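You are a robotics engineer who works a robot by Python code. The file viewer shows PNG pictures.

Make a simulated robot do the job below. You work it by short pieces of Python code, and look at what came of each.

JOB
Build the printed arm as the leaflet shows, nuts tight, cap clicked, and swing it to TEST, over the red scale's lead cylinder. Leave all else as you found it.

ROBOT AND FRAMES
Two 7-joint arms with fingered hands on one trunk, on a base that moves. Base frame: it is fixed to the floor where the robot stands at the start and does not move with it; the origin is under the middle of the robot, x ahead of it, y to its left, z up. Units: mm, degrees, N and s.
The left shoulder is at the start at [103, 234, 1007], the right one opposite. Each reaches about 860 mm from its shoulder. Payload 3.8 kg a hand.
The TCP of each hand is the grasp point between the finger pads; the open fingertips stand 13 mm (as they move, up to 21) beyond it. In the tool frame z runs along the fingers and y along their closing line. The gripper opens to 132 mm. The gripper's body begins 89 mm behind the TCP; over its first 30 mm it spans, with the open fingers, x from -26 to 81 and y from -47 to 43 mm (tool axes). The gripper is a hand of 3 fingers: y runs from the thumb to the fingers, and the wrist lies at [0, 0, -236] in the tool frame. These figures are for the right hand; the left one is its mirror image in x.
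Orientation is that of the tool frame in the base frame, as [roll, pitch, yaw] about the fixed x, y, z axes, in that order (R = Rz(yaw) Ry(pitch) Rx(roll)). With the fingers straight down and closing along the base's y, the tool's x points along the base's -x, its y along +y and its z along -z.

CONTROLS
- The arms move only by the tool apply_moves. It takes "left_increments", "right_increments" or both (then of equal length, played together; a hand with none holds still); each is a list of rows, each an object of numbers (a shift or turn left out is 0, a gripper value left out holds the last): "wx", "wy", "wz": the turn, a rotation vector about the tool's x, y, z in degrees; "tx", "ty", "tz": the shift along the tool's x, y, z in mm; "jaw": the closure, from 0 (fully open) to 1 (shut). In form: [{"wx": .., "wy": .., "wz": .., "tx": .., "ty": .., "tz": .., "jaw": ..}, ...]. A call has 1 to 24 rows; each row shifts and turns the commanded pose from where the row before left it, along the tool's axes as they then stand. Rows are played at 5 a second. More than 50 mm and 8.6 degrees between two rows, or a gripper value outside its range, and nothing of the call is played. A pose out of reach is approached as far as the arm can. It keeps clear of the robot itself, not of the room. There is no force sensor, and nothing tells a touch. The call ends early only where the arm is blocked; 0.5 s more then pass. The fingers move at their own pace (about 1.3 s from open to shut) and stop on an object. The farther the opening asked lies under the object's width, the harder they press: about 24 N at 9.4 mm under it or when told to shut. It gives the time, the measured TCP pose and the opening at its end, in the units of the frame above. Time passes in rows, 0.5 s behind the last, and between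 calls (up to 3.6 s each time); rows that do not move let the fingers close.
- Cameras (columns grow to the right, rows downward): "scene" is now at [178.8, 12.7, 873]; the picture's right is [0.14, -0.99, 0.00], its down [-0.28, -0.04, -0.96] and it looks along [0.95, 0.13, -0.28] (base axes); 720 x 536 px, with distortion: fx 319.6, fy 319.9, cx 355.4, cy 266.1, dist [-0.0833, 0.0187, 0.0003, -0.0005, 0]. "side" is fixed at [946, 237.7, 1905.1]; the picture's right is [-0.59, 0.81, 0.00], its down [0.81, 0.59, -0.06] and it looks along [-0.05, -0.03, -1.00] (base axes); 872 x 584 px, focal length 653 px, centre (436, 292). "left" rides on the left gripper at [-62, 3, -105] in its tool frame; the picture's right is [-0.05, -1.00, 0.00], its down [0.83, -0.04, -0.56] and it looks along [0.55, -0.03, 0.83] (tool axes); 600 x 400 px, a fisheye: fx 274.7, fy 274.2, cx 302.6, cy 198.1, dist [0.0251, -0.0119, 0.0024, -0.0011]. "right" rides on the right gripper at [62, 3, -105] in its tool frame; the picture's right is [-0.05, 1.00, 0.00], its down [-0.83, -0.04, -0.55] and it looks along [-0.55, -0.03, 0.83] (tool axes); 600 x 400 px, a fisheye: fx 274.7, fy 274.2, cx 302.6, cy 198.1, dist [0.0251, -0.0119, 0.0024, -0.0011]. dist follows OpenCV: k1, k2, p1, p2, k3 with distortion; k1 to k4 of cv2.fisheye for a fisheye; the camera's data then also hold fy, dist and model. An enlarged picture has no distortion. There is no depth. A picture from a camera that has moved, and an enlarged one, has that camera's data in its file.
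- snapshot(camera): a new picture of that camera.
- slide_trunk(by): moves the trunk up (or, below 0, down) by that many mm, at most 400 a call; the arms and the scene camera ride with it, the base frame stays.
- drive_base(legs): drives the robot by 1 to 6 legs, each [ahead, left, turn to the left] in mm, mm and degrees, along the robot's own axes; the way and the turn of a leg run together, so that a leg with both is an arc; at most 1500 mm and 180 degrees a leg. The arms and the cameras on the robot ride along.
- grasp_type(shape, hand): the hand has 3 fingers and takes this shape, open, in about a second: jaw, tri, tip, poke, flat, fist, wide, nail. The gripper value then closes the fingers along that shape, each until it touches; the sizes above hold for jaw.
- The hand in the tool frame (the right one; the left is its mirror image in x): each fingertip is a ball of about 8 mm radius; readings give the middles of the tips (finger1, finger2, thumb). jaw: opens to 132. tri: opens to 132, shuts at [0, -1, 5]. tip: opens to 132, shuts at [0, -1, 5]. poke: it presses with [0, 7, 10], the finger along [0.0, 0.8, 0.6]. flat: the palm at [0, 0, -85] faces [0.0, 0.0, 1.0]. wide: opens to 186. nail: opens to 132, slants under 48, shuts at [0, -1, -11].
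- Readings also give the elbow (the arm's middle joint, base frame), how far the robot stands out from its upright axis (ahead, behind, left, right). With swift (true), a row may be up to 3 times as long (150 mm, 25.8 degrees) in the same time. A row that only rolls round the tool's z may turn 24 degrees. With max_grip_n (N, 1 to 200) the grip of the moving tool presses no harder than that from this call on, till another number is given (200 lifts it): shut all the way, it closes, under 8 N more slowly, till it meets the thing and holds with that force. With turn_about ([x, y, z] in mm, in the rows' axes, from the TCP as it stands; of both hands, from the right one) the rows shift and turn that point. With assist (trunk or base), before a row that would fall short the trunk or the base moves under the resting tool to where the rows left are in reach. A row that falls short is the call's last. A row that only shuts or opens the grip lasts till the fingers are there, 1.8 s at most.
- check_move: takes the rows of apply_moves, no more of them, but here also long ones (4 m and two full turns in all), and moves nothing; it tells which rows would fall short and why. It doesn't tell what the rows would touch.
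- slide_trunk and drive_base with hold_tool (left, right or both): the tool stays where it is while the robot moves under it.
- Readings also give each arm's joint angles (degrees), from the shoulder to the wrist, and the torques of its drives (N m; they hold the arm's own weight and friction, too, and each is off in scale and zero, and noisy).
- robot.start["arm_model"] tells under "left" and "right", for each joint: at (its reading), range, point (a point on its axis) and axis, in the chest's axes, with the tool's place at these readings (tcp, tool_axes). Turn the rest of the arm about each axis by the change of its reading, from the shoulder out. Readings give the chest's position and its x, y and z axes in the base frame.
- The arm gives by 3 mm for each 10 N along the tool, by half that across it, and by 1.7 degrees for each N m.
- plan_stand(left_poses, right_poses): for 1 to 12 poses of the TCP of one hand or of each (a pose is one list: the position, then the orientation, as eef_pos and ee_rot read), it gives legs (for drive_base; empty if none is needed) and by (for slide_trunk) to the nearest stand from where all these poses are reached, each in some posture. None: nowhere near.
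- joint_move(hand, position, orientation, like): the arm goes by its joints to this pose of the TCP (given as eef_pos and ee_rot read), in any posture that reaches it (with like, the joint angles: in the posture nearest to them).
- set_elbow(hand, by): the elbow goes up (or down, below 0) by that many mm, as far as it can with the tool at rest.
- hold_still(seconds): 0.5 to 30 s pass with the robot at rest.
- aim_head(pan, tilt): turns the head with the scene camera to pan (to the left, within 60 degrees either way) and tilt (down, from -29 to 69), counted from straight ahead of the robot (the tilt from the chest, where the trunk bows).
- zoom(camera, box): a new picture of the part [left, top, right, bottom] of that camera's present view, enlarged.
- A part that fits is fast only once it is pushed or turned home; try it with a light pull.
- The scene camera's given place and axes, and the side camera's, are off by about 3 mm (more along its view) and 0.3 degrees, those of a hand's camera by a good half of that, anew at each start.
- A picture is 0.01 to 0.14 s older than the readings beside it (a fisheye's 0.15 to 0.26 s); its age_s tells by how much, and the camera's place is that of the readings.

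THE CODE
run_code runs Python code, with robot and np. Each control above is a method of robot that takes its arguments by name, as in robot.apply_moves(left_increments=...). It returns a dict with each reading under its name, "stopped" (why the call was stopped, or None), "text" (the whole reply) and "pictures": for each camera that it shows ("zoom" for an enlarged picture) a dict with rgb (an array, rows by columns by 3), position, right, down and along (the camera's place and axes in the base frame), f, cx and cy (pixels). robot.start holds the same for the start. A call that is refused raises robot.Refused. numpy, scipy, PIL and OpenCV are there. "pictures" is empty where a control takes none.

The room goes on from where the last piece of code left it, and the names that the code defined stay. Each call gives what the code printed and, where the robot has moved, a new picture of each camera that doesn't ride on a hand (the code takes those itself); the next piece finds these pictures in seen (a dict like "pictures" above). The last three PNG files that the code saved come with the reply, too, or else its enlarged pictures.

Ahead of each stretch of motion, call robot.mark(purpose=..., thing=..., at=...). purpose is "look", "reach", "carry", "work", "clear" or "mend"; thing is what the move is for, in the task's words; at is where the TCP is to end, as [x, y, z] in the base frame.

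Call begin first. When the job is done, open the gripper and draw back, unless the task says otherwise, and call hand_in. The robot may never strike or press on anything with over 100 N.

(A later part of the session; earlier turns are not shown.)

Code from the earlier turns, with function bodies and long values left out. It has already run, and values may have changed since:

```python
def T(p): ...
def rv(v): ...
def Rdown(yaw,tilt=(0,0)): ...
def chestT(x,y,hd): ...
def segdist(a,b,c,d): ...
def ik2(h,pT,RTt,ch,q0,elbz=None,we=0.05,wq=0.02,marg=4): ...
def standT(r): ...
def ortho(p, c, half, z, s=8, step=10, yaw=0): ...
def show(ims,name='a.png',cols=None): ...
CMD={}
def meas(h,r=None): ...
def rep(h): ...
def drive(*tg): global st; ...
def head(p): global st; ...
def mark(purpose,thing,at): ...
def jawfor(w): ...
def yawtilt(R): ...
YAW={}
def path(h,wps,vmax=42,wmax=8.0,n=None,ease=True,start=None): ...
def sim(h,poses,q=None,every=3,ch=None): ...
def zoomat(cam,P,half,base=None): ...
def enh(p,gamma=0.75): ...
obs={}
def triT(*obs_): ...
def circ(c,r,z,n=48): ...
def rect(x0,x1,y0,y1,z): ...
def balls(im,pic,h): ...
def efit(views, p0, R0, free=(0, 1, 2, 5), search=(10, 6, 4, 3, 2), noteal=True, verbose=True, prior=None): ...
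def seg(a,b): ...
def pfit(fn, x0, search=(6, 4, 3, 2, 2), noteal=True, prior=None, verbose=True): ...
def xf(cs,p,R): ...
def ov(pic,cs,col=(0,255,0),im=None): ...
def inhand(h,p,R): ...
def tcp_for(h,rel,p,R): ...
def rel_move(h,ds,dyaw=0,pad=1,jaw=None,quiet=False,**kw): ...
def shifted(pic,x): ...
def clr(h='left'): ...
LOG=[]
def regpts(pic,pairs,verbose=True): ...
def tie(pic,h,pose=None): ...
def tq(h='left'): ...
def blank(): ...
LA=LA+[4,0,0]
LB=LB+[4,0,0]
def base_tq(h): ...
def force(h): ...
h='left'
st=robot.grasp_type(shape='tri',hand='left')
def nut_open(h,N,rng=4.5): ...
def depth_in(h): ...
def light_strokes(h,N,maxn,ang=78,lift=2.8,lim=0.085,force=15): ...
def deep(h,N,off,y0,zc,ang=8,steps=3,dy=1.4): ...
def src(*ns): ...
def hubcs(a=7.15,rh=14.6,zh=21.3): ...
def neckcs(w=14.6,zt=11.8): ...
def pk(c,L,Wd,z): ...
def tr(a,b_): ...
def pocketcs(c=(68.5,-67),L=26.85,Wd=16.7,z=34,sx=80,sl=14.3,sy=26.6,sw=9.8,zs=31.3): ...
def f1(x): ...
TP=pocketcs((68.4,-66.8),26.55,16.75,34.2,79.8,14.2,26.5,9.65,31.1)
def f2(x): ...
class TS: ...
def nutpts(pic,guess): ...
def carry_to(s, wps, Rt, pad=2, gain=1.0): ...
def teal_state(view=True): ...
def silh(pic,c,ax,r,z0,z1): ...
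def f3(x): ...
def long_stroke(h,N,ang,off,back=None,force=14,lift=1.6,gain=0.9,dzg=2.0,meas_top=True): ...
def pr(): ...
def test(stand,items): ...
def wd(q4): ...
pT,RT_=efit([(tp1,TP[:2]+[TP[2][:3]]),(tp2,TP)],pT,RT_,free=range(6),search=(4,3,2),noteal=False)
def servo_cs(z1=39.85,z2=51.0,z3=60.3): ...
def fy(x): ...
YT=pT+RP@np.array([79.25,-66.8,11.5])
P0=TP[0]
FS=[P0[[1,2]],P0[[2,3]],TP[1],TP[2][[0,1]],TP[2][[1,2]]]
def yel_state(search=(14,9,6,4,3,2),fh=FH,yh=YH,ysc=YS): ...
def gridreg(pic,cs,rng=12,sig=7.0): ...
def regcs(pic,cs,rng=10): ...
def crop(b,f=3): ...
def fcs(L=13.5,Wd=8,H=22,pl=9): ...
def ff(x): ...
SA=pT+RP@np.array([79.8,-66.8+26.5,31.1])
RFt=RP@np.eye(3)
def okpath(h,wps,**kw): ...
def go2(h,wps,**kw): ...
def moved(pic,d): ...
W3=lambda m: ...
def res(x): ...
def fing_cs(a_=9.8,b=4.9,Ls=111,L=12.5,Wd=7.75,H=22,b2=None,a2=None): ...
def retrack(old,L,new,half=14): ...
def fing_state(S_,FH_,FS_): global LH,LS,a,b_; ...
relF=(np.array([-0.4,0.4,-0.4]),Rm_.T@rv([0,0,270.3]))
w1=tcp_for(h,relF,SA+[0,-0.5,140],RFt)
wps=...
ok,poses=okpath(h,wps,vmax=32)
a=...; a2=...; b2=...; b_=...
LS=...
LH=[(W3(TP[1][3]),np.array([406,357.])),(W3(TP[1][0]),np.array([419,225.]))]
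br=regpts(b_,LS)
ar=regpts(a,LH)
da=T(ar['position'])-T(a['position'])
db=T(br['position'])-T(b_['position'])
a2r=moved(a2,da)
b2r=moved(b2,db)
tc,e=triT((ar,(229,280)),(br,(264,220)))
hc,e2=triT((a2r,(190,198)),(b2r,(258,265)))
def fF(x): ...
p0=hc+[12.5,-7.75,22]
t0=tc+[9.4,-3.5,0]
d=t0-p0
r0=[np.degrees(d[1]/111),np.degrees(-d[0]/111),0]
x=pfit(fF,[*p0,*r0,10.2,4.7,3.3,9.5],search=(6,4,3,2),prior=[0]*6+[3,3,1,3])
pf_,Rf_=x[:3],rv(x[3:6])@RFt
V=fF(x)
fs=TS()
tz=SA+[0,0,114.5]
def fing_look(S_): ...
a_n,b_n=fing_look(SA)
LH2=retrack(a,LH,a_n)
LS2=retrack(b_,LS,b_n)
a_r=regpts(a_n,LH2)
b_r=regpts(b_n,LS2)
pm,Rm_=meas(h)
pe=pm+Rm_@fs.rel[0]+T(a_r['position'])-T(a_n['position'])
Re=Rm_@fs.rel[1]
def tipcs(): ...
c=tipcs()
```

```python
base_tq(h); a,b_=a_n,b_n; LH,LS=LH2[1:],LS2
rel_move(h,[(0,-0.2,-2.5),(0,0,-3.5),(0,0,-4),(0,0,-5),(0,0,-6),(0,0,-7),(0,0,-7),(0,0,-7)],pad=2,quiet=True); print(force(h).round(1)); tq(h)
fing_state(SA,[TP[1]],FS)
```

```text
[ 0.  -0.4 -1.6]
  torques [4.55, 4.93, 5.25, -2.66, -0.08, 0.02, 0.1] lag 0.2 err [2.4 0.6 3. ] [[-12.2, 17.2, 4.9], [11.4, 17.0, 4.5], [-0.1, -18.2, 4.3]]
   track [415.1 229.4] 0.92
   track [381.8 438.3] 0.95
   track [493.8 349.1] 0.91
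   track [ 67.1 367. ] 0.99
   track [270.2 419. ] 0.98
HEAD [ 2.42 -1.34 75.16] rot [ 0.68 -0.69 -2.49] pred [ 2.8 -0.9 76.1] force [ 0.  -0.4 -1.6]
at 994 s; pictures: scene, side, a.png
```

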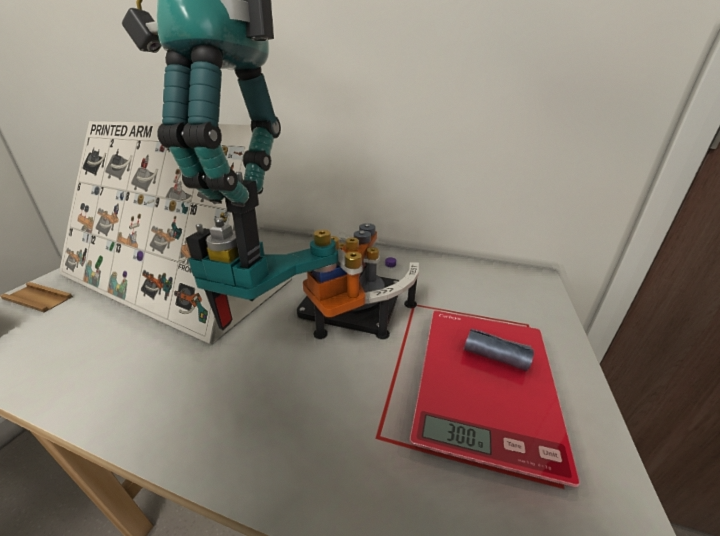

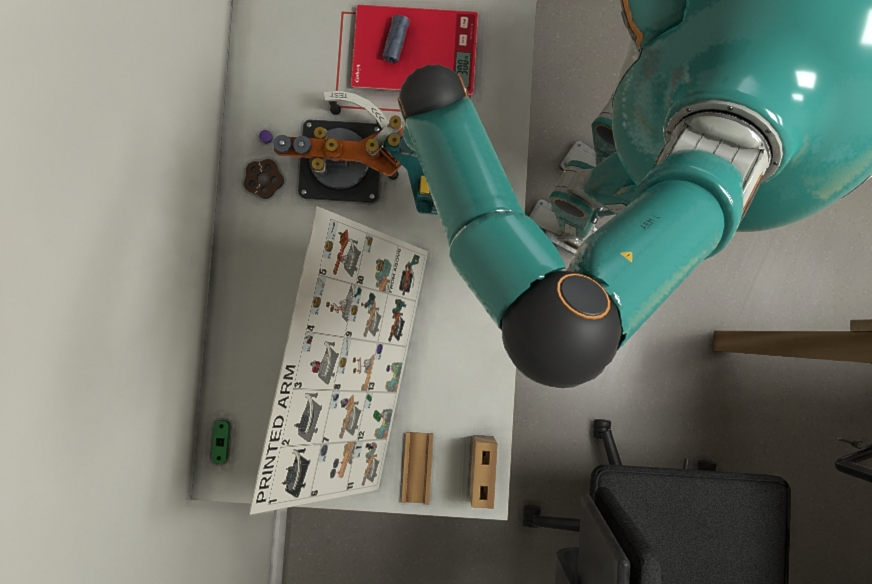

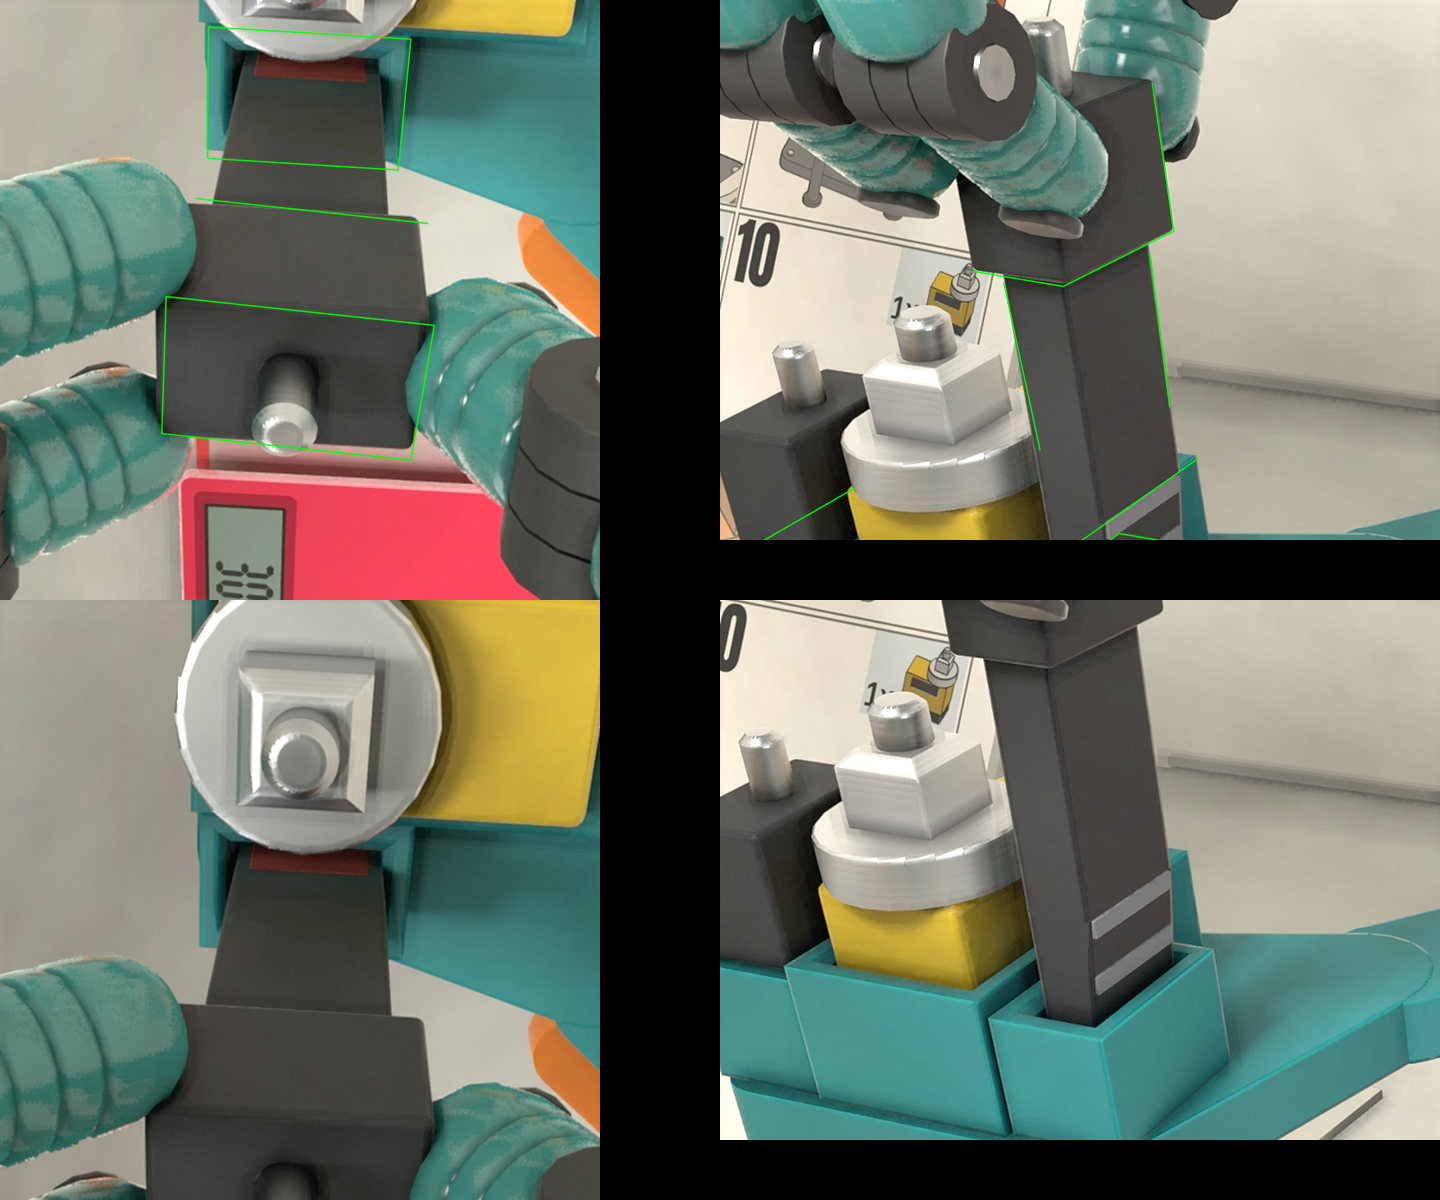

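```python
rel_move(h,[(-1.0,0.4,-6),(-0.5,0.2,-7),(0,0,-7),(0,0,-7),(0,0,-7),(0,0,-6),(0,0,-5)],pad=2,quiet=True); tq(h)
fing_state(SA,[TP[1]],FS)
```

```text
torques [5.17, 3.69, 4.94, -2.19, -0.03, -0.04, 0.02] lag 0.1 err [3.6 0.5 5.6] [[-11.7, 18.3, 4.0], [11.4, 17.0, 4.5], [-0.1, -18.2, 4.3]]
   track [445. 235.] 0.59
   track [383.7 439.2] 0.85
   track [494.7 349.8] 0.73
   track [ 67.4 368.3] 0.98
   track [271.3 420.4] 0.94
HEAD [ 1.95 -1.17 35.64] rot [-0.13  0.42  0.26] pred [ 2.6 -1.8 34.6] force [-0.8 -0.9 -1.4]
at 996 s; pictures: scene, side, a.png
```

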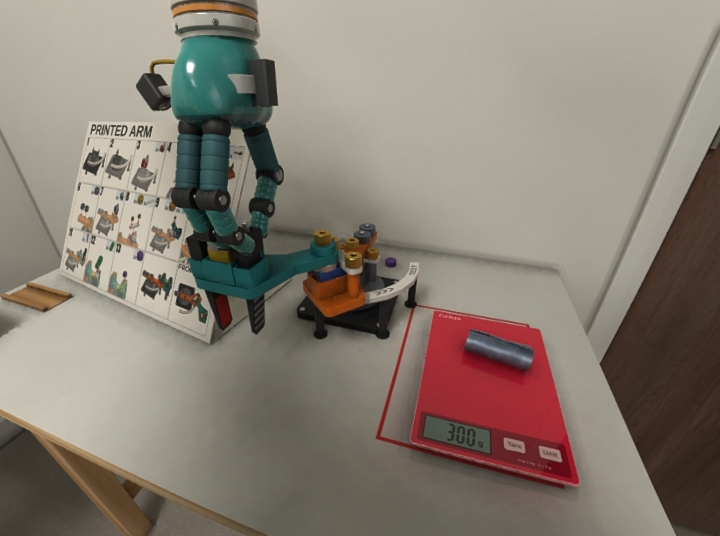

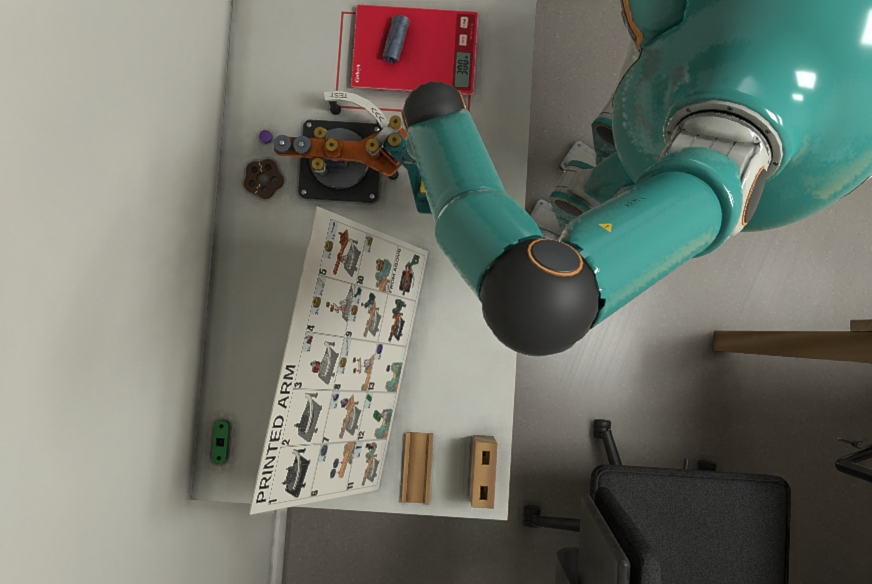

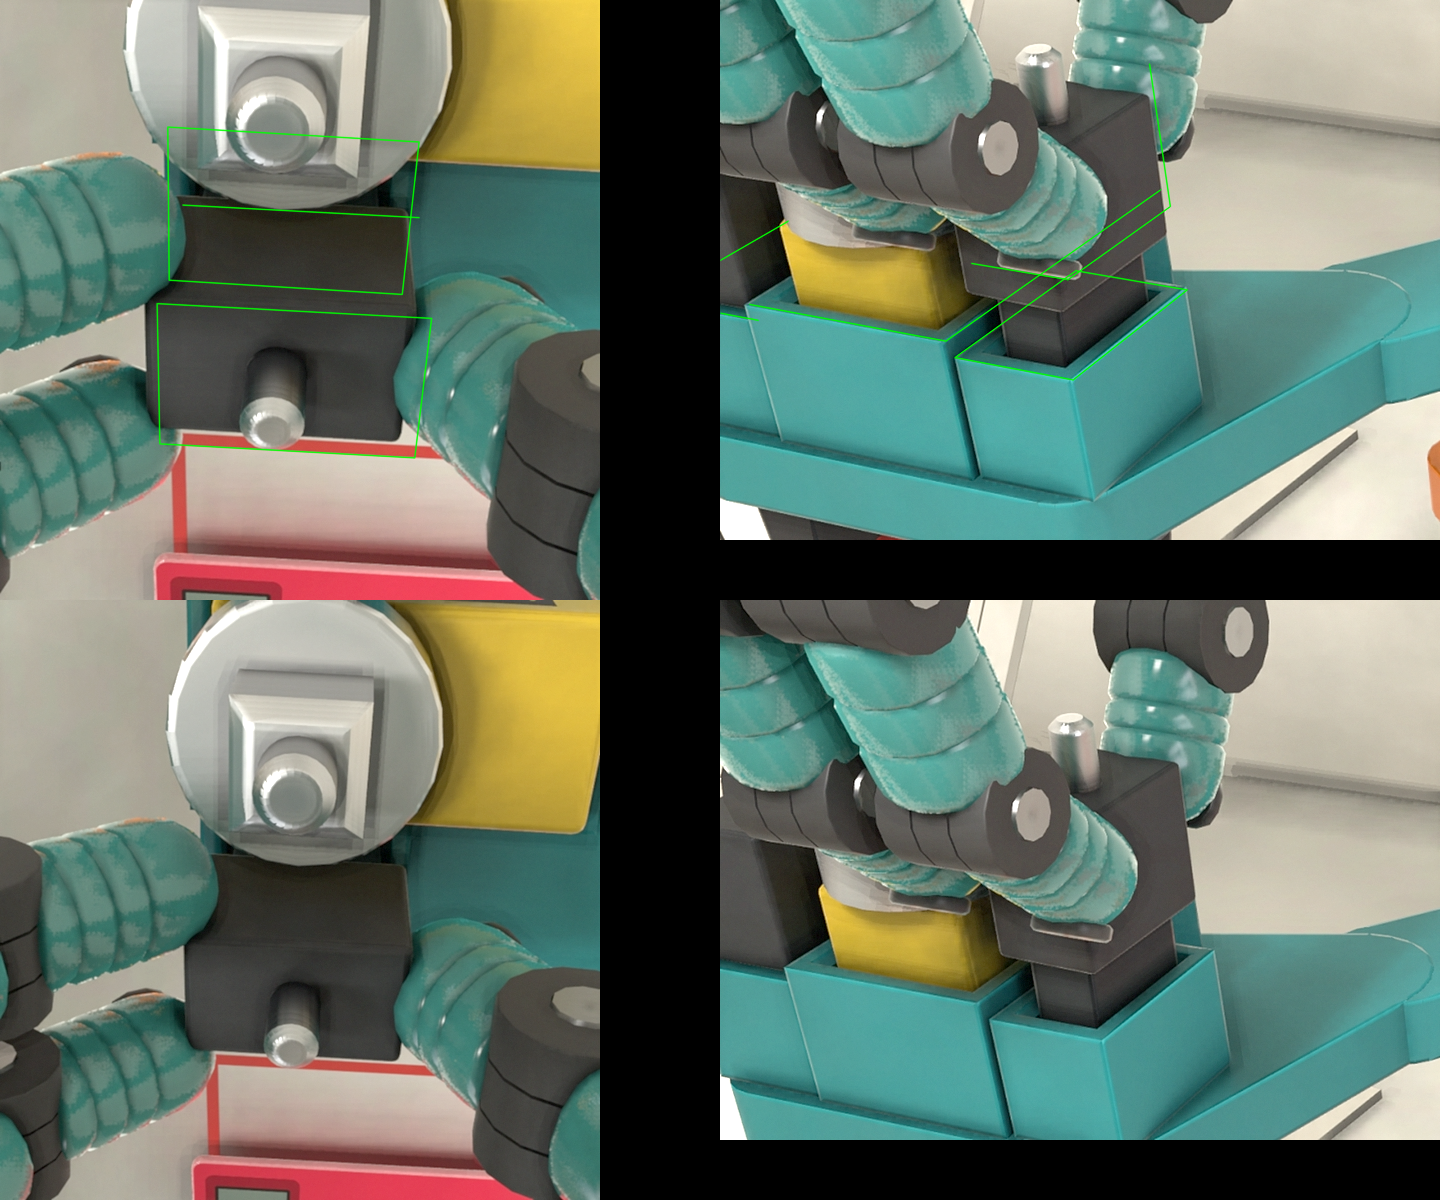

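```python
rel_move(h,[(-0.4,-0.2,-3.5),(0,0,-3.0),(0,0,-2.0)],pad=2,quiet=True); print(force(h).round(1)); tq(h)
mark('clear','second black finger',CMD[h][0]+[0,0,40])
rel_move(h,[(0,0,0),(0,0,1.5),(0,-1,8),(0,-1,14),(0,0,17)],jaw=[jawfor(33),jawfor(36),None,None,jawfor(44)],pad=2,quiet=True,max_grip_n=200)
a_n=zoomat(h,YT+[0,0,48],48); b_n=zoomat('scene',YT+[0,0,40],50); obs['both_in']=(a_n,b_n); bb=zoomat('scene',YT+[0,0,-10],85)
show([enh(a_n),enh(b_n)],'a.png'); show([enh(bb)],'b.png')
```

```text
[-1.3 -1.2 -3.1]
  torques [4.57, 3.8, 4.87, -1.66, -0.04, -0.1, 0.03] lag 0.2 err [ 2.2 -0.7  4.9] [[-11.6, 18.1, 5.3], [11.4, 17.0, 4.5], [-0.1, -18.2, 4.3]]
at 1000 s; pictures: scene, side, a.png, b.png
```

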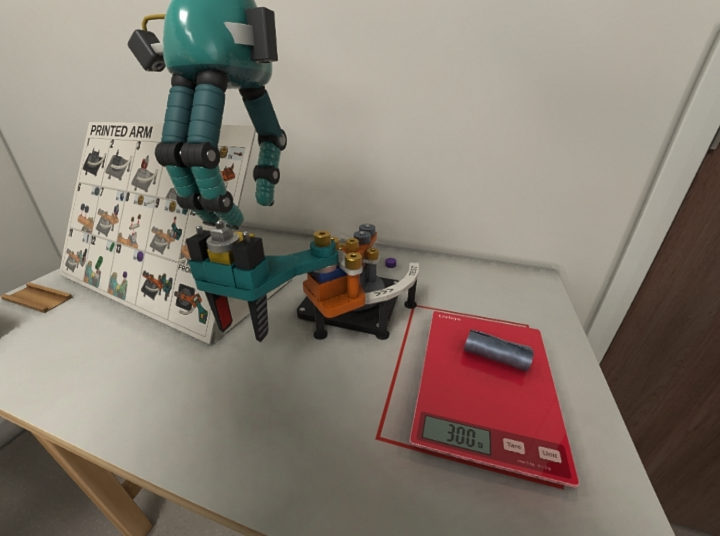

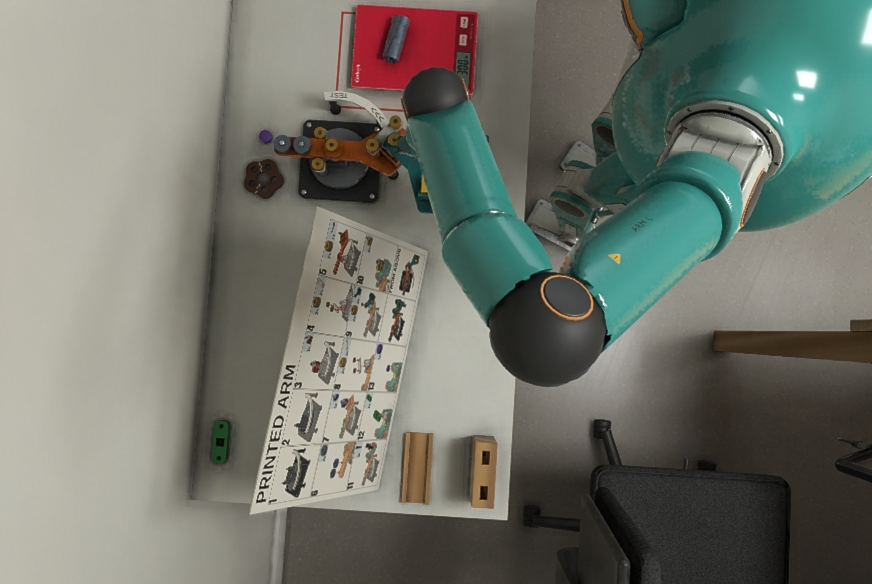

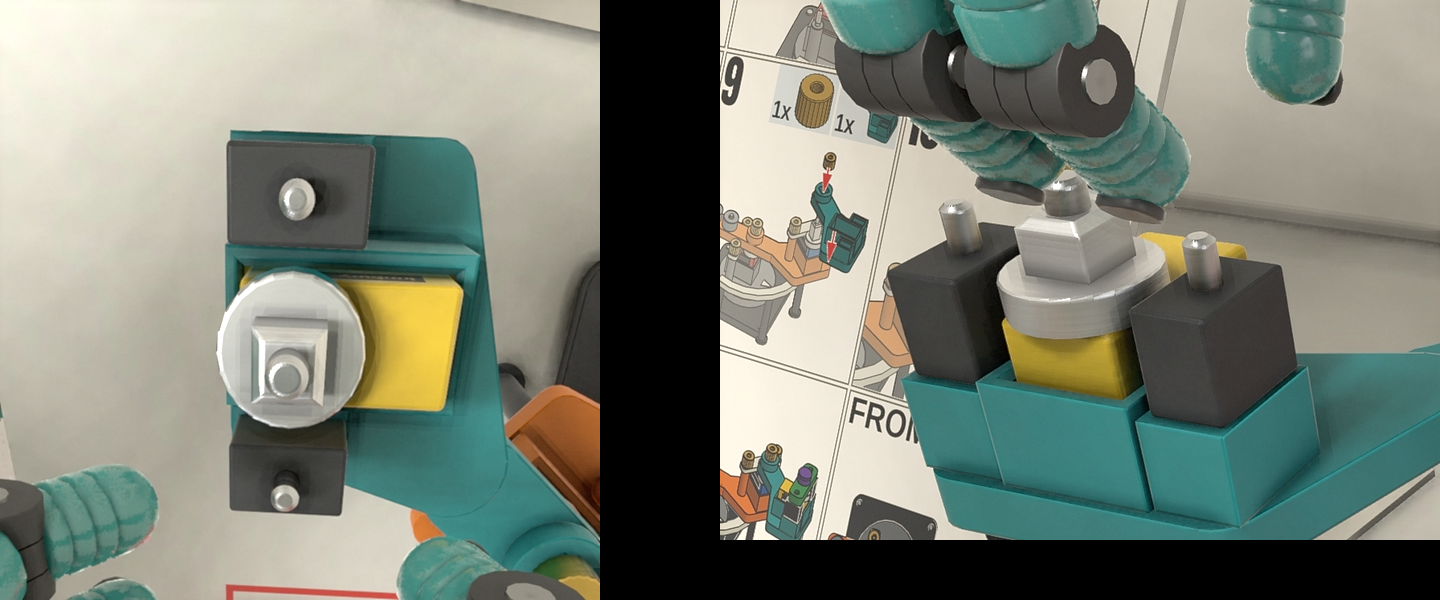

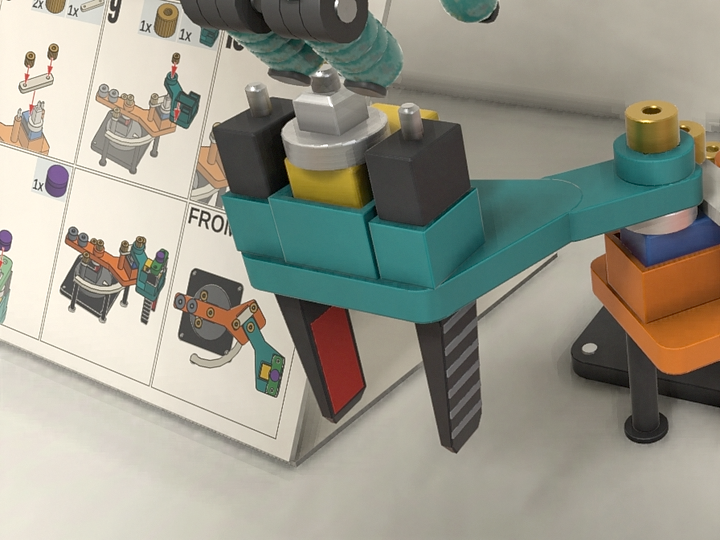

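```python
for L in LOG:
    if L['h']=='left' and (340<L['t']<375):
        print(round(L['t']),L['c0'].round(0),'->',L['c1'].round(0),'q',np.round(L['q0']),np.round(L['q1']))
        if len(L['poses'])>12:
            for p_,R_ in L['poses'][::3]: y_,t_=yawtilt(R_); print('      ',p_.round(0),round(y_),t_.round(0))
g=zoomat('side',[499,500,772],55); obs['g_side']=g
show([ortho(g,[499,500],50,772.5,s=7),enh(obs['L1green'])],'a.png')
```

```text
344 [110.  31. 816.] -> [314.  -5. 885.] q [  91.   32.  -99.  121. -108.   70.  -40.] [ 94.  43. -90.  91. -86.  74.  19.]
       [116.  20. 827.] -92 [-0. -2.]
       [162. -18. 877.] -80 [ 0. -2.]
       [197. -23. 893.] -59 [ 1. -2.]
       [229. -24. 898.] -38 [ 2. -1.]
       [258. -19. 900.] -17 [ 2. -0.]
       [291. -10. 901.] 4 [2. 0.]
       [314.  -5. 885.] 13 [2. 0.]
345 [314.  -5. 885.] -> [315.  -4. 869.] q [ 94.  43. -90.  91. -86.  74.  19.] [ 92.  42. -91.  90. -86.  72.  18.]
346 [315.  -4. 869.] -> [316.  -4. 863.] q [ 92.  42. -91.  90. -86.  72.  18.] [ 92.  42. -91.  89. -87.  72.  18.]
348 [316.  -4. 863.] -> [315.  -4. 855.] q [ 92.  42. -91.  89. -87.  72.  18.] [ 91.  42. -91.  89. -87.  71.  17.]
349 [315.  -4. 855.] -> [315.  -5. 846.] q [ 91.  42. -91.  89. -87.  71.  17.] [ 90.  42. -92.  89. -88.  70.  18.]
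350 [315.  -5. 846.] -> [315.  -5. 842.] q [ 90.  42. -92.  89. -88.  70.  18.] [ 90.  41. -92.  88. -88.  70.  18.]
350 [315.  -5. 842.] -> [315.  -5. 841.] q [ 90.  41. -92.  88. -88.  70.  18.] [ 90.  41. -92.  88. -88.  70.  18.]
353 [315.  -5. 841.] -> [315.  -5. 903.] q [ 90.  41. -92.  88. -88.  70.  18.] [ 94.  45. -88.  91. -84.  75.  18.]
358 [315.  -5. 903.] -> [481. 571. 822.] q [ 94.  45. -88.  91. -84.  75.  18.] [  64.   92. -102.   59.  -49.   58.   56.]
       [326.  -3. 911.] 17 [1. 1.]
       [383.  32. 936.] 41 [0. 0.]
       [432. 122. 940.] 64 [0. 1.]
       [452. 222. 940.] 87 [-0.  1.]
       [460. 326. 938.] 111 [-1.  2.]
       [469. 446. 929.] 133 [-2.  2.]
       [478. 556. 879.] 148 [-3.  3.]
       [481. 571. 822.] 150 [-3.  3.]
359 [481. 571. 822.] -> [482. 572. 781.] q [  64.   92. -102.   59.  -49.   58.   56.] [  59.   87. -101.   54.  -46.   55.   54.]
366 [482. 571. 777.] -> [330.  -1. 886.] q [  58.   86. -101.   54.  -45.   55.   54.] [ 96.  47. -96.  90. -79.  65. 150.]
       [482. 571. 801.] 150 [-3.  3.]
       [476. 522. 908.] 150 [-3.  3.]
       [465. 401. 935.] 150 [-3.  3.]
       [456. 275. 939.] 150 [-3.  3.]
       [441. 150. 940.] 150 [-3.  3.]
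       [387.  37. 937.] 150 [-3.  3.]
       [330.  -1. 886.] 150 [-3.  3.]
       [330.  -1. 886.] 150 [-3.  3.]
367 [330.  -1. 886.] -> [330.   2. 882.] q [ 96.  47. -96.  90. -79.  65. 150.] [ 96.  47. -96.  91. -80.  65. 150.]
368 [330.   2. 882.] -> [330.   1. 880.] q [ 96.  47. -96.  91. -80.  65. 150.] [ 96.  47. -96.  90. -80.  65. 150.]
368 [330.   1. 880.] -> [331.   0. 880.] q [ 96.  47. -96.  90. -80.  65. 150.] [ 96.  47. -96.  90. -80.  65. 150.]
370 [331.   0. 880.] -> [331.   0. 873.] q [ 96.  47. -96.  90. -80.  65. 150.] [ 95.  46. -96.  90. -80.  64. 149.]
at 1000 s; pictures: a.png
```

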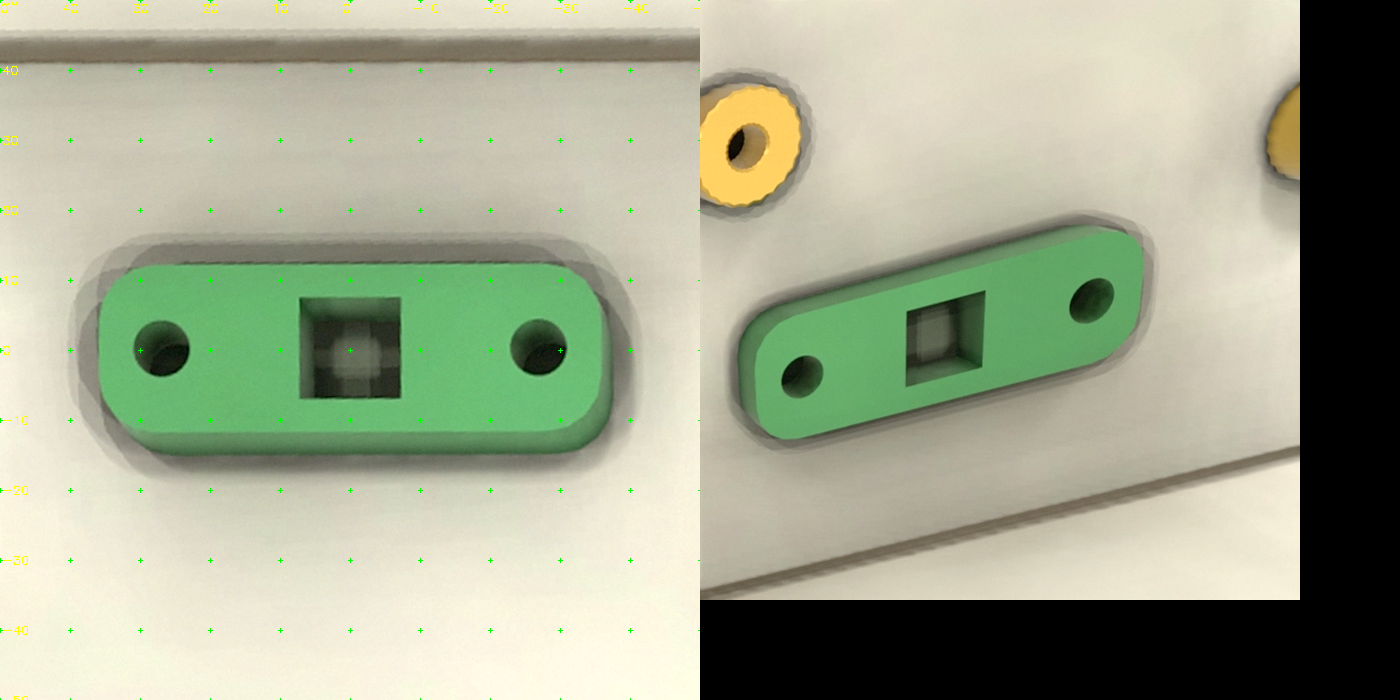

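```python
def test2(stand,items):
    ch=chestT(*stand); out=[]
    for nm,p,yaw,tl,ez in items:
        best=None
        for q0 in ([60,87,-101,54,-46,55,0],[100,38,-100,90,-75,65,0],[110,60,-110,120,-80,60,0]):
            for q7 in (0,120,-120):
                q0=list(q0); q0[6]=q7
                q,e,pts=ik2('left',np.array(p,float),Rdown(yaw,tl),ch,np.array(q0,float),marg=4,elbz=ez,we=0.02)
                if best is None or e<best[0]-0.3: best=(e,q,pts)
                if e<0.8: break
            if best[0]<0.8: break
        e,q,pts=best; out.append('%s e%.0f q4 %.0f q7 %.0f clr %.0f ez %.0f'%(nm,e,q[3],q[6],segdist(pts[3],pts[5],LA,LB),pts[3][2]))
    hc=np.array([stand[0],stand[1],0])+rv([0,0,stand[2]])@np.array([150,0,0])
    print(stand,'head %.0f'%np.hypot(146-hc[0],68-hc[1]),' | '.join(out))
items=[('crank',(499.3,500,775),180,(-2,1),1330),('place',(146,68,957),0,(2,1),None),('cap',(465,-36,775),180,(-4,-3),None),('swing',(330,-105,925),90,(0,0),None)]
for s_ in [(-142,125,-30),(-142,145,-35),(-150,160,-38),(-142,170,-35),(-160,150,-42),(-142,100,-28),(-170,170,-48)]: test2(s_,items)
print([ (round(L['t']),) for L in LOG[:0]]); blank()
```

```text
(-142, 125, -30) head 159 crank e0 q4 59 q7 81 clr 82 ez 1212 | place e0 q4 134 q7 40 clr 226 ez 1279 | cap e0 q4 46 q7 143 clr 94 ez 1172 | swing e0 q4 72 q7 84 clr 216 ez 1277
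(-142, 145, -35) head 165 crank e0 q4 66 q7 84 clr 88 ez 1226 | place e0 q4 134 q7 43 clr 223 ez 1278 | cap e0 q4 50 q7 145 clr 104 ez 1186 | swing e0 q4 73 q7 87 clr 216 ez 1279
(-150, 160, -38) head 178 crank e0 q4 67 q7 85 clr 89 ez 1229 | place e0 q4 133 q7 43 clr 223 ez 1278 | cap e0 q4 49 q7 145 clr 101 ez 1182 | swing e0 q4 72 q7 86 clr 215 ez 1276
(-142, 170, -35) head 166 crank e0 q4 69 q7 89 clr 89 ez 1231 | place e0 q4 130 q7 42 clr 225 ez 1283 | cap e0 q4 41 q7 146 clr 87 ez 1161 | swing e0 q4 66 q7 84 clr 212 ez 1269
(-160, 150, -42) head 195 crank e0 q4 65 q7 79 clr 89 ez 1226 | place e0 q4 137 q7 44 clr 220 ez 1273 | cap e0 q4 56 q7 143 clr 116 ez 1203 | swing e0 q4 78 q7 89 clr 217 ez 1281
(-142, 100, -28) head 160 crank e0 q4 53 q7 76 clr 78 ez 1200 | place e0 q4 137 q7 38 clr 226 ez 1276 | cap e0 q4 49 q7 142 clr 100 ez 1181 | swing e0 q4 76 q7 84 clr 218 ez 1281
(-170, 170, -48) head 216 crank e0 q4 68 q7 80 clr 91 ez 1230 | place e0 q4 138 q7 46 clr 219 ez 1271 | cap e0 q4 58 q7 143 clr 120 ez 1208 | swing e0 q4 79 q7 90 clr 216 ez 1280
[]
at 1000 s; pictures: a.png
```

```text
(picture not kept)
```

```python
G0=np.array([499.3,500.0,771.8])
mark('reach','green crank',G0+[0,0,3])
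go2(h,[([152,46,1030],100,(0,2)),([165,60,1078],118,(0,1))],jaw=[None,jawfor(60),jawfor(80)],pad=0)
h0=standT(st)[2]; drive((-155,155,-40)); dh=standT(st)[2]-h0
YAW['left']+=dh; YAW['right']+=dh; rep(h); print(YAW)
head([175,50,915])
b_=zoomat('scene',YT+[0,0,45],50); obs['site2']=b_; sd=zoomat('side',YT+[0,0,45],50)
show([enh(b_),enh(sd)],'a.png')
```

```text
5 every row is in reach
left p [ 167.    58.2 1079.8] yaw 118.2 zax [-0.02 -0.01 -1.  ] err [ 2.  -1.8  1.8] [-0.3  0.3  0.2] w 78.6 t 1001.2 stopped None
   q [7.1, 121.4, 10.6, 124.7, -57.3, 80.3, 93.1] elb [  24.  318. 1353.] tips [[-12.3, 47.5, 5.6], [12.7, 48.6, 4.7], [-0.2, -49.1, 3.4]]
stand [-157.43  154.52  -39.39] None , tilt: [45.9, 29.3]
left p [ 296.7  240.4 1080.6] yaw 106.7 zax [-0.02 -0.   -1.  ] err [0. 0. 0.] [0. 0. 0.] w 78.6 t 1004.4 stopped None
   q [6.9, 121.6, 10.7, 124.7, -57.2, 80.1, 93.0] elb [ 207.  523. 1352.] tips [[-12.3, 47.5, 5.6], [12.7, 48.6, 4.7], [-0.2, -49.1, 3.4]]
{'left': np.float64(107.10000000000001), 'right': np.float64(-39.3)}
head [44.3, 42.6]
at 1006 s; pictures: scene, side, a.png
```

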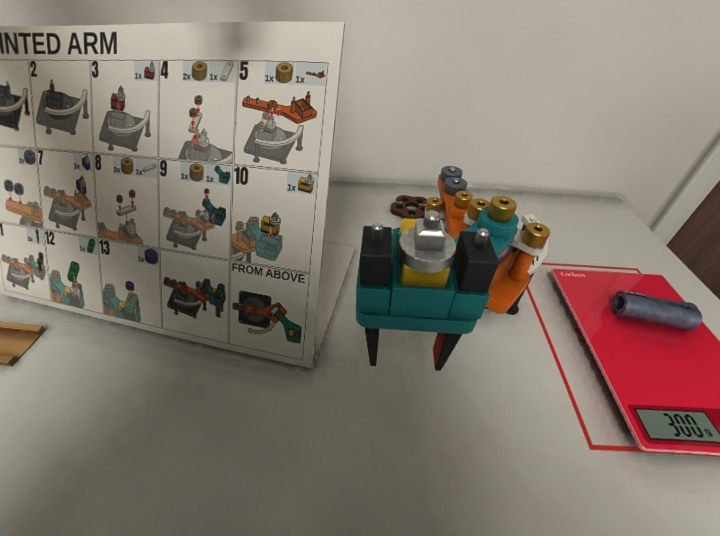

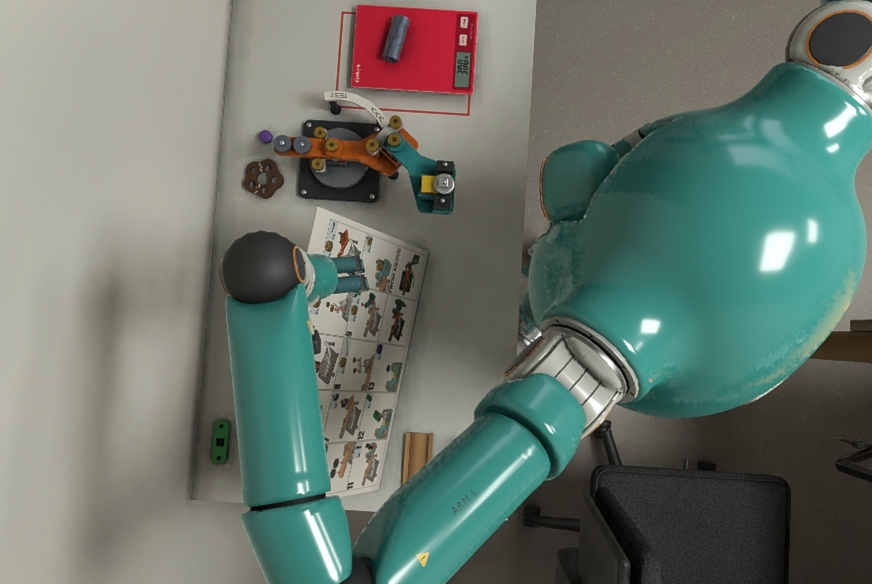

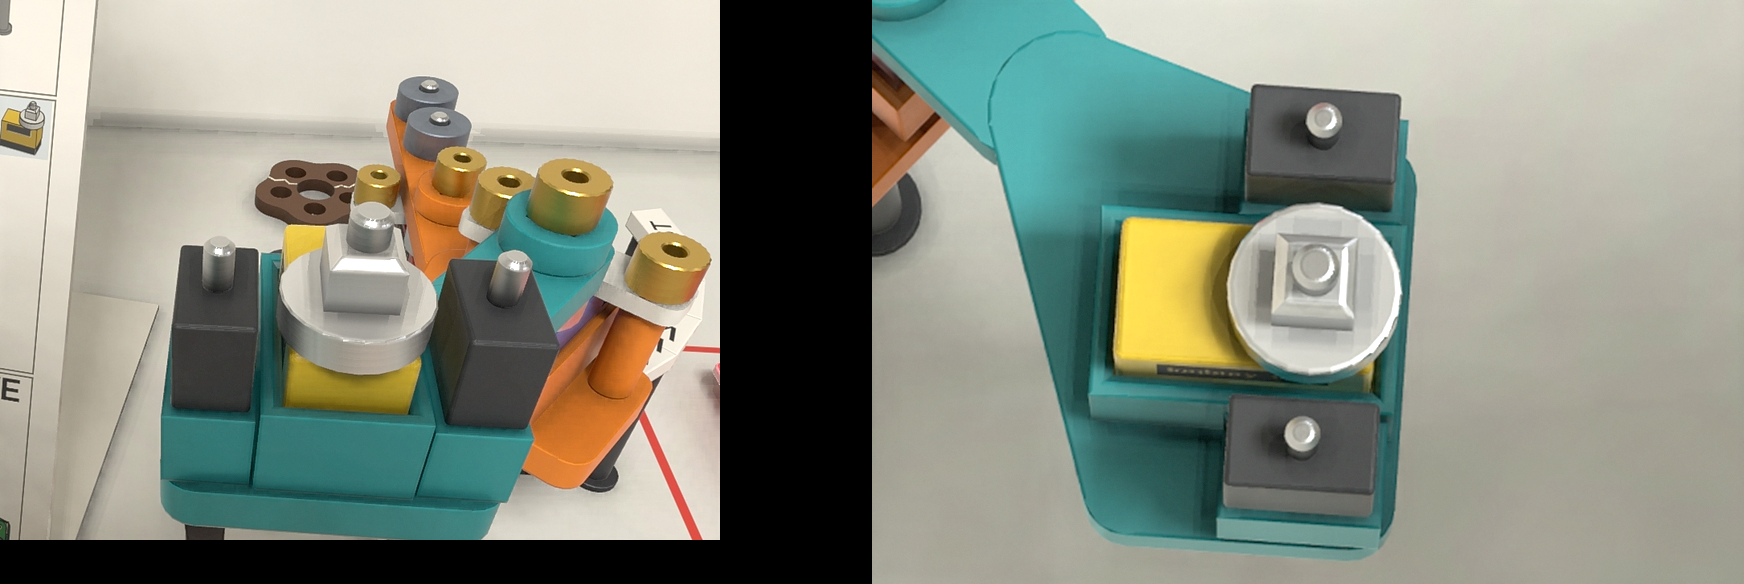

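```python
tlG=(-2.0,1.0)
wps=[([410,320,1082],135,(-0.5,1)),([484,425,1045],170,(-1.5,1)),([496,490,950],180,tlG),([498,500,865],180,tlG)]
ok,poses=okpath(h,wps); q=sim(h,poses,every=2); sim(h,path(h,[(G0+[0,0,3],180,tlG)],start=poses[-1])[0],q=q,every=1)
if ok:
    go2(h,wps,pad=3,jaw=[jawfor(86)]); print('clr',clr(h))
    a=zoomat(h,G0,60); obs['g1']=a; show([balls(enh(a),a,h)],'a.png')
```

```text
14 every row is in reach
0 [ 316.  252. 1081.] [ 10. 119.   8. 122. -59.  83.  94.] 0.0 elb [ 213.  530. 1341.] clr 291.0
2 [ 383.  296. 1082.] [ 18. 120.  -9. 110. -60.  83.  95.] 0.0 elb [ 208.  536. 1341.] clr 296.0
4 [ 429.  340. 1080.] [ 18. 121. -16. 100. -59.  82.  97.] 0.0 elb [ 206.  535. 1344.] clr 299.0
6 [ 463.  383. 1067.] [ 16. 120. -19.  91. -58.  81. 103.] 0.0 elb [ 210.  536. 1337.] clr 290.0
8 [ 488.  440. 1033.] [ 13. 120. -28.  83. -55.  76. 106.] 0.0 elb [ 214.  539. 1329.] clr 266.0
10 [495. 486. 965.] [ 10. 115. -35.  79. -54.  67. 105.] 0.0 elb [ 223.  547. 1302.] clr 211.0
12 [498. 499. 884.] [ 10. 105. -36.  76. -62.  63. 105.] 0.0 elb [ 236.  558. 1246.] clr 142.0
13 [498. 500. 865.] [ 10. 102. -37.  75. -64.  62. 106.] 0.0 elb [ 238.  560. 1232.] clr 127.0
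0 [498. 500. 848.] [ 11. 100. -38.  74. -66.  61. 106.] 0.0 elb [ 240.  560. 1219.] clr 113.0
1 [499. 500. 818.] [ 12.  96. -39.  71. -69.  60. 106.] 0.0 elb [ 244.  559. 1195.] clr 89.0
2 [499. 500. 788.] [ 13.  91. -40.  68. -72.  59. 106.] 0.0 elb [ 247.  556. 1171.] clr 65.0
3 [499. 500. 775.] [ 14.  89. -41.  67. -73.  59. 105.] 0.0 elb [ 248.  554. 1160.] clr 55.0
14 every row is in reach
left p [497.9 499.3 864. ] yaw 180.0 zax [-0.02 -0.04 -1.  ] err [-0.1 -0.7 -1. ] [ 0.   0.2 -0.1] w 83.1 t 1009.0 stopped None
   q [10.4, 101.7, -36.6, 74.0, -64.8, 62.8, 105.5] elb [ 237.  558. 1226.] tips [[-12.7, 49.6, 5.0], [12.1, 50.3, 5.5], [0.2, -52.7, 3.9]]
clr 125.94588664348834
at 1009 s; pictures: scene, side, a.png
```

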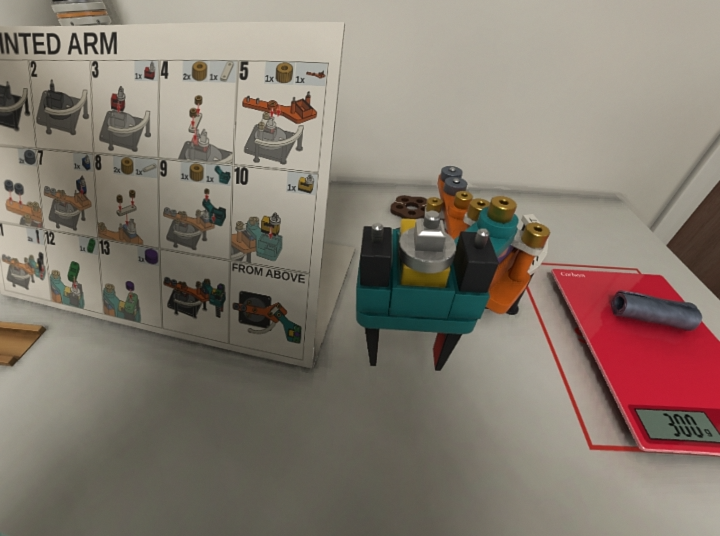

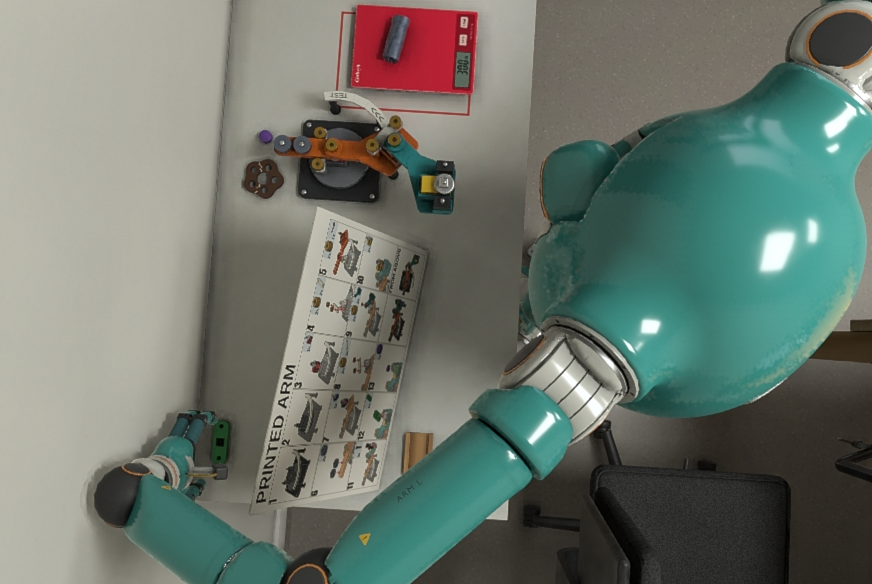

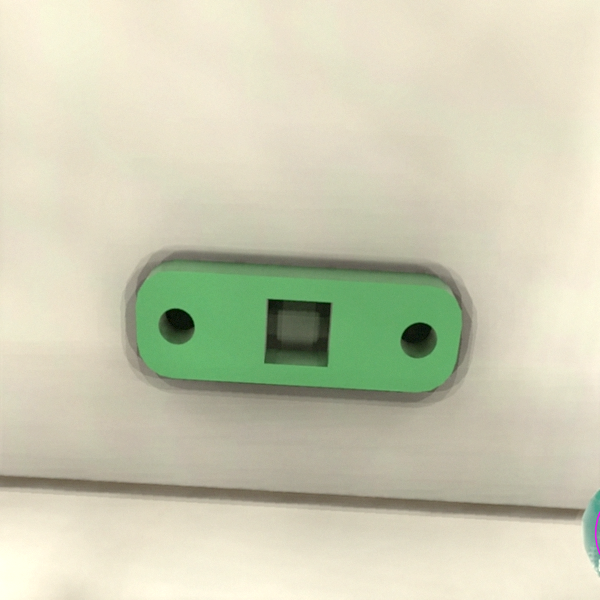

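```python
def gcs(a_=7.2,hx=26.9,r=4.0,L=35.8,Wd=12.0,t=11.0):
    return dict(sq=[rect(-a_,a_,-a_,a_,0)],holes=[circ((hx,0),r,0,24),circ((-hx,0),r,0,24)],far=[seg((-26,Wd,0),(26,Wd,0))],near=[seg((-26,-Wd,0),(26,-Wd,0))],farb=[seg((-26,Wd,-t),(26,Wd,-t))],nearb=[seg((-26,-Wd,-t),(26,-Wd,-t))])
a=obs['g1']; g=obs['g_side']
def fg(x):
    c=gcs(*x[4:7],Wd=x[7],t=x[2]-760.7); R=rv([0,0,x[3]])
    return [(a,xf(c['sq']+c['holes']+c['near']+c['farb'],x[:3],R)),(shifted(g,x[8:10]),xf(c['sq']+c['holes']+c['near']+c['farb'],x[:3],R))]
xg=pfit(fg,[499.3,500,771.8,90,7.2,26.9,4,12,0,0],search=(10,6,4,2),noteal=False,prior=[0,0,8,0,0,0,0,0,.5,.5]); GC=gcs(*xg[4:7],Wd=xg[7],t=xg[2]-760.7)
im0=ov(*fg(xg)[0])
st=robot.set_elbow(hand=h,by=55); print(st['stopped'],T(st[h+'_elbow']).round(0),clr(h),(meas(h)[0]-CMD[h][0]).round(1))
tlG=(-1.0,1.0); gG=np.array([xg[0],xg[1]+1.0,775.0]); yG=xg[3]+90
poses=path(h,[(gG,yG,tlG)],vmax=20)[0]; sim(h,poses,every=2); show([im0],'a.png')
```

```text
pfit [499.64 500.19 771.94  90.23   7.21  26.89   4.01  11.94  -0.21  -0.07] n 570 med 0.15
None [ 259.  523. 1270.] 137.60154542289527 [-0.5 -0.6 -1.1]
0 [498. 500. 855.] [  91.  101. -134.   74.  -49.   51.   97.] 0.0 elb [ 261.  522. 1268.] clr 132.0
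2 [499. 501. 819.] [  83.   96. -133.   71.  -42.   46.   94.] 0.0 elb [ 277.  507. 1252.] clr 111.0
4 [499. 501. 783.] [  76.   91. -131.   67.  -36.   42.   90.] 0.0 elb [ 290.  493. 1229.] clr 91.0
5 [500. 501. 775.] [  74.   90. -131.   66.  -34.   41.   90.] 0.0 elb [ 293.  490. 1223.] clr 86.0
at 1012 s; pictures: scene, side, a.png
```

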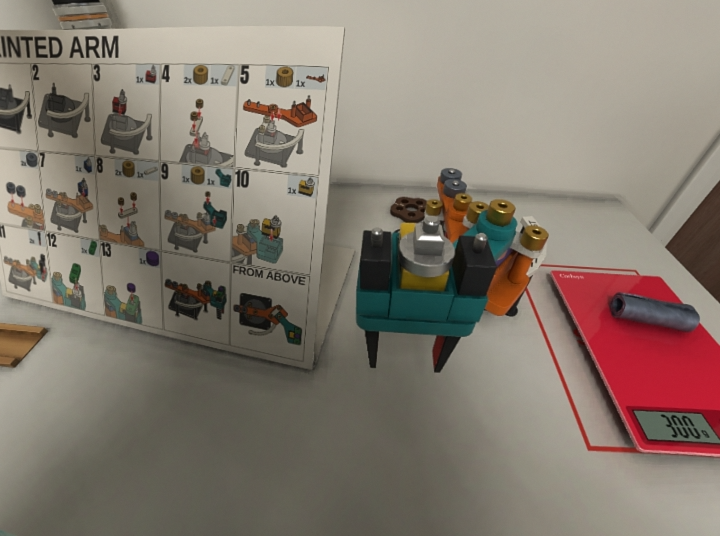

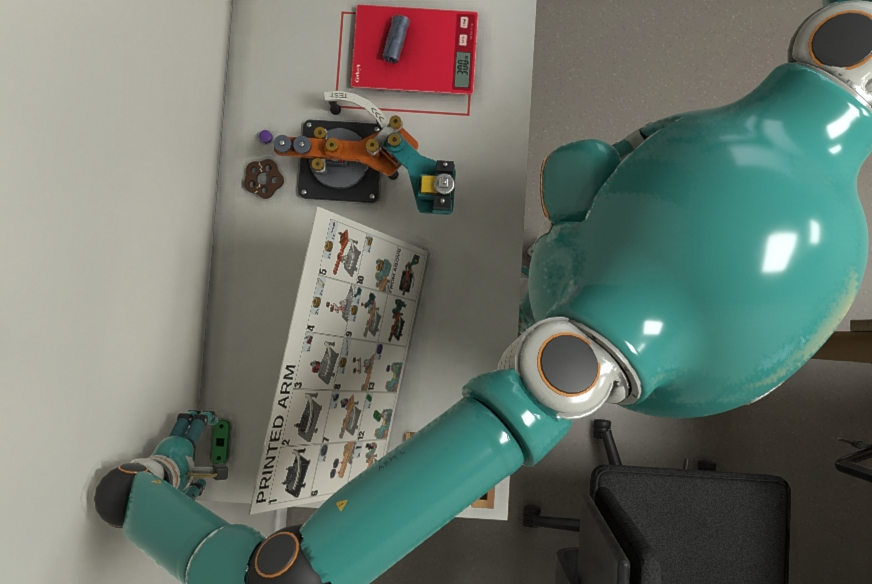

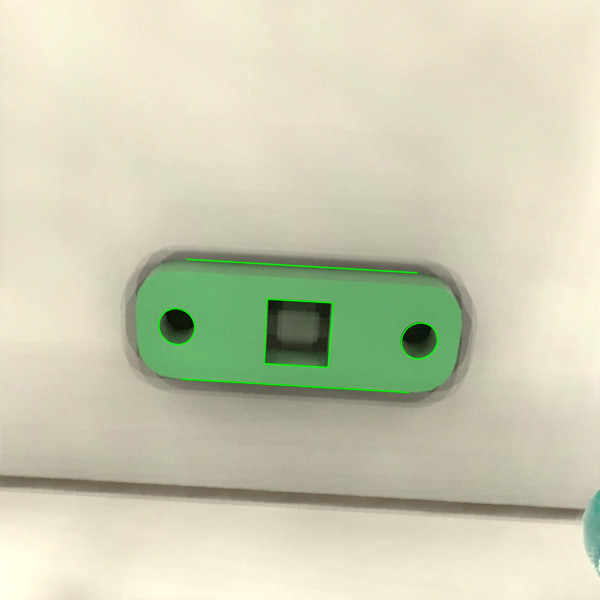

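```python
tlG=(-1.3,1.0)
go2(h,[(gG+[-0.3,0,45],yG,tlG),(gG+[0,0,5],yG,tlG)],vmax=22,jaw=[jawfor(82)]); print('clr',clr(h))
e=meas(h)[0]-CMD[h][0]; a=tie(zoomat(h,G0,56),h,CMD[h]); GV=GC['sq']+GC['holes']+GC['near']
p,R=efit([(a,GV)],xg[:3]-e-[0,0,0.8],rv([0,0,xg[3]]),free=(0,1,2,5),search=(12,8,5,3,2),noteal=False); print(p-CMD[h][0],e)
show([balls(ov(a,xf(GV+GC['farb']+GC['far'],p,R)),zoomat(h,G0,56),h)],'a.png')
```

```text
5 every row is in reach
left p [500.4 501.8 780.5] yaw -180.0 zax [-0.02 -0.02 -1.  ] err [0.8 0.6 0.5] [-0.1 -0.  -0.2] w 83.2 t 1013.3 stopped None
   q [70.9, 92.4, -124.1, 67.1, -38.9, 42.9, 91.4] elb [ 290.  498. 1221.] tips [[-11.7, 48.3, 5.9], [12.4, 48.8, 4.6], [-0.4, -50.7, 3.7]]
clr 87.65899161106101
fit [498.8  500.26 770.89] yaw 90.19 tilt [0. 0.] n 184 / 206 med 0.09
[-0.84 -0.94 -9.11] [0.78 0.61 0.5 ]
at 1013 s; pictures: scene, side, a.png
```

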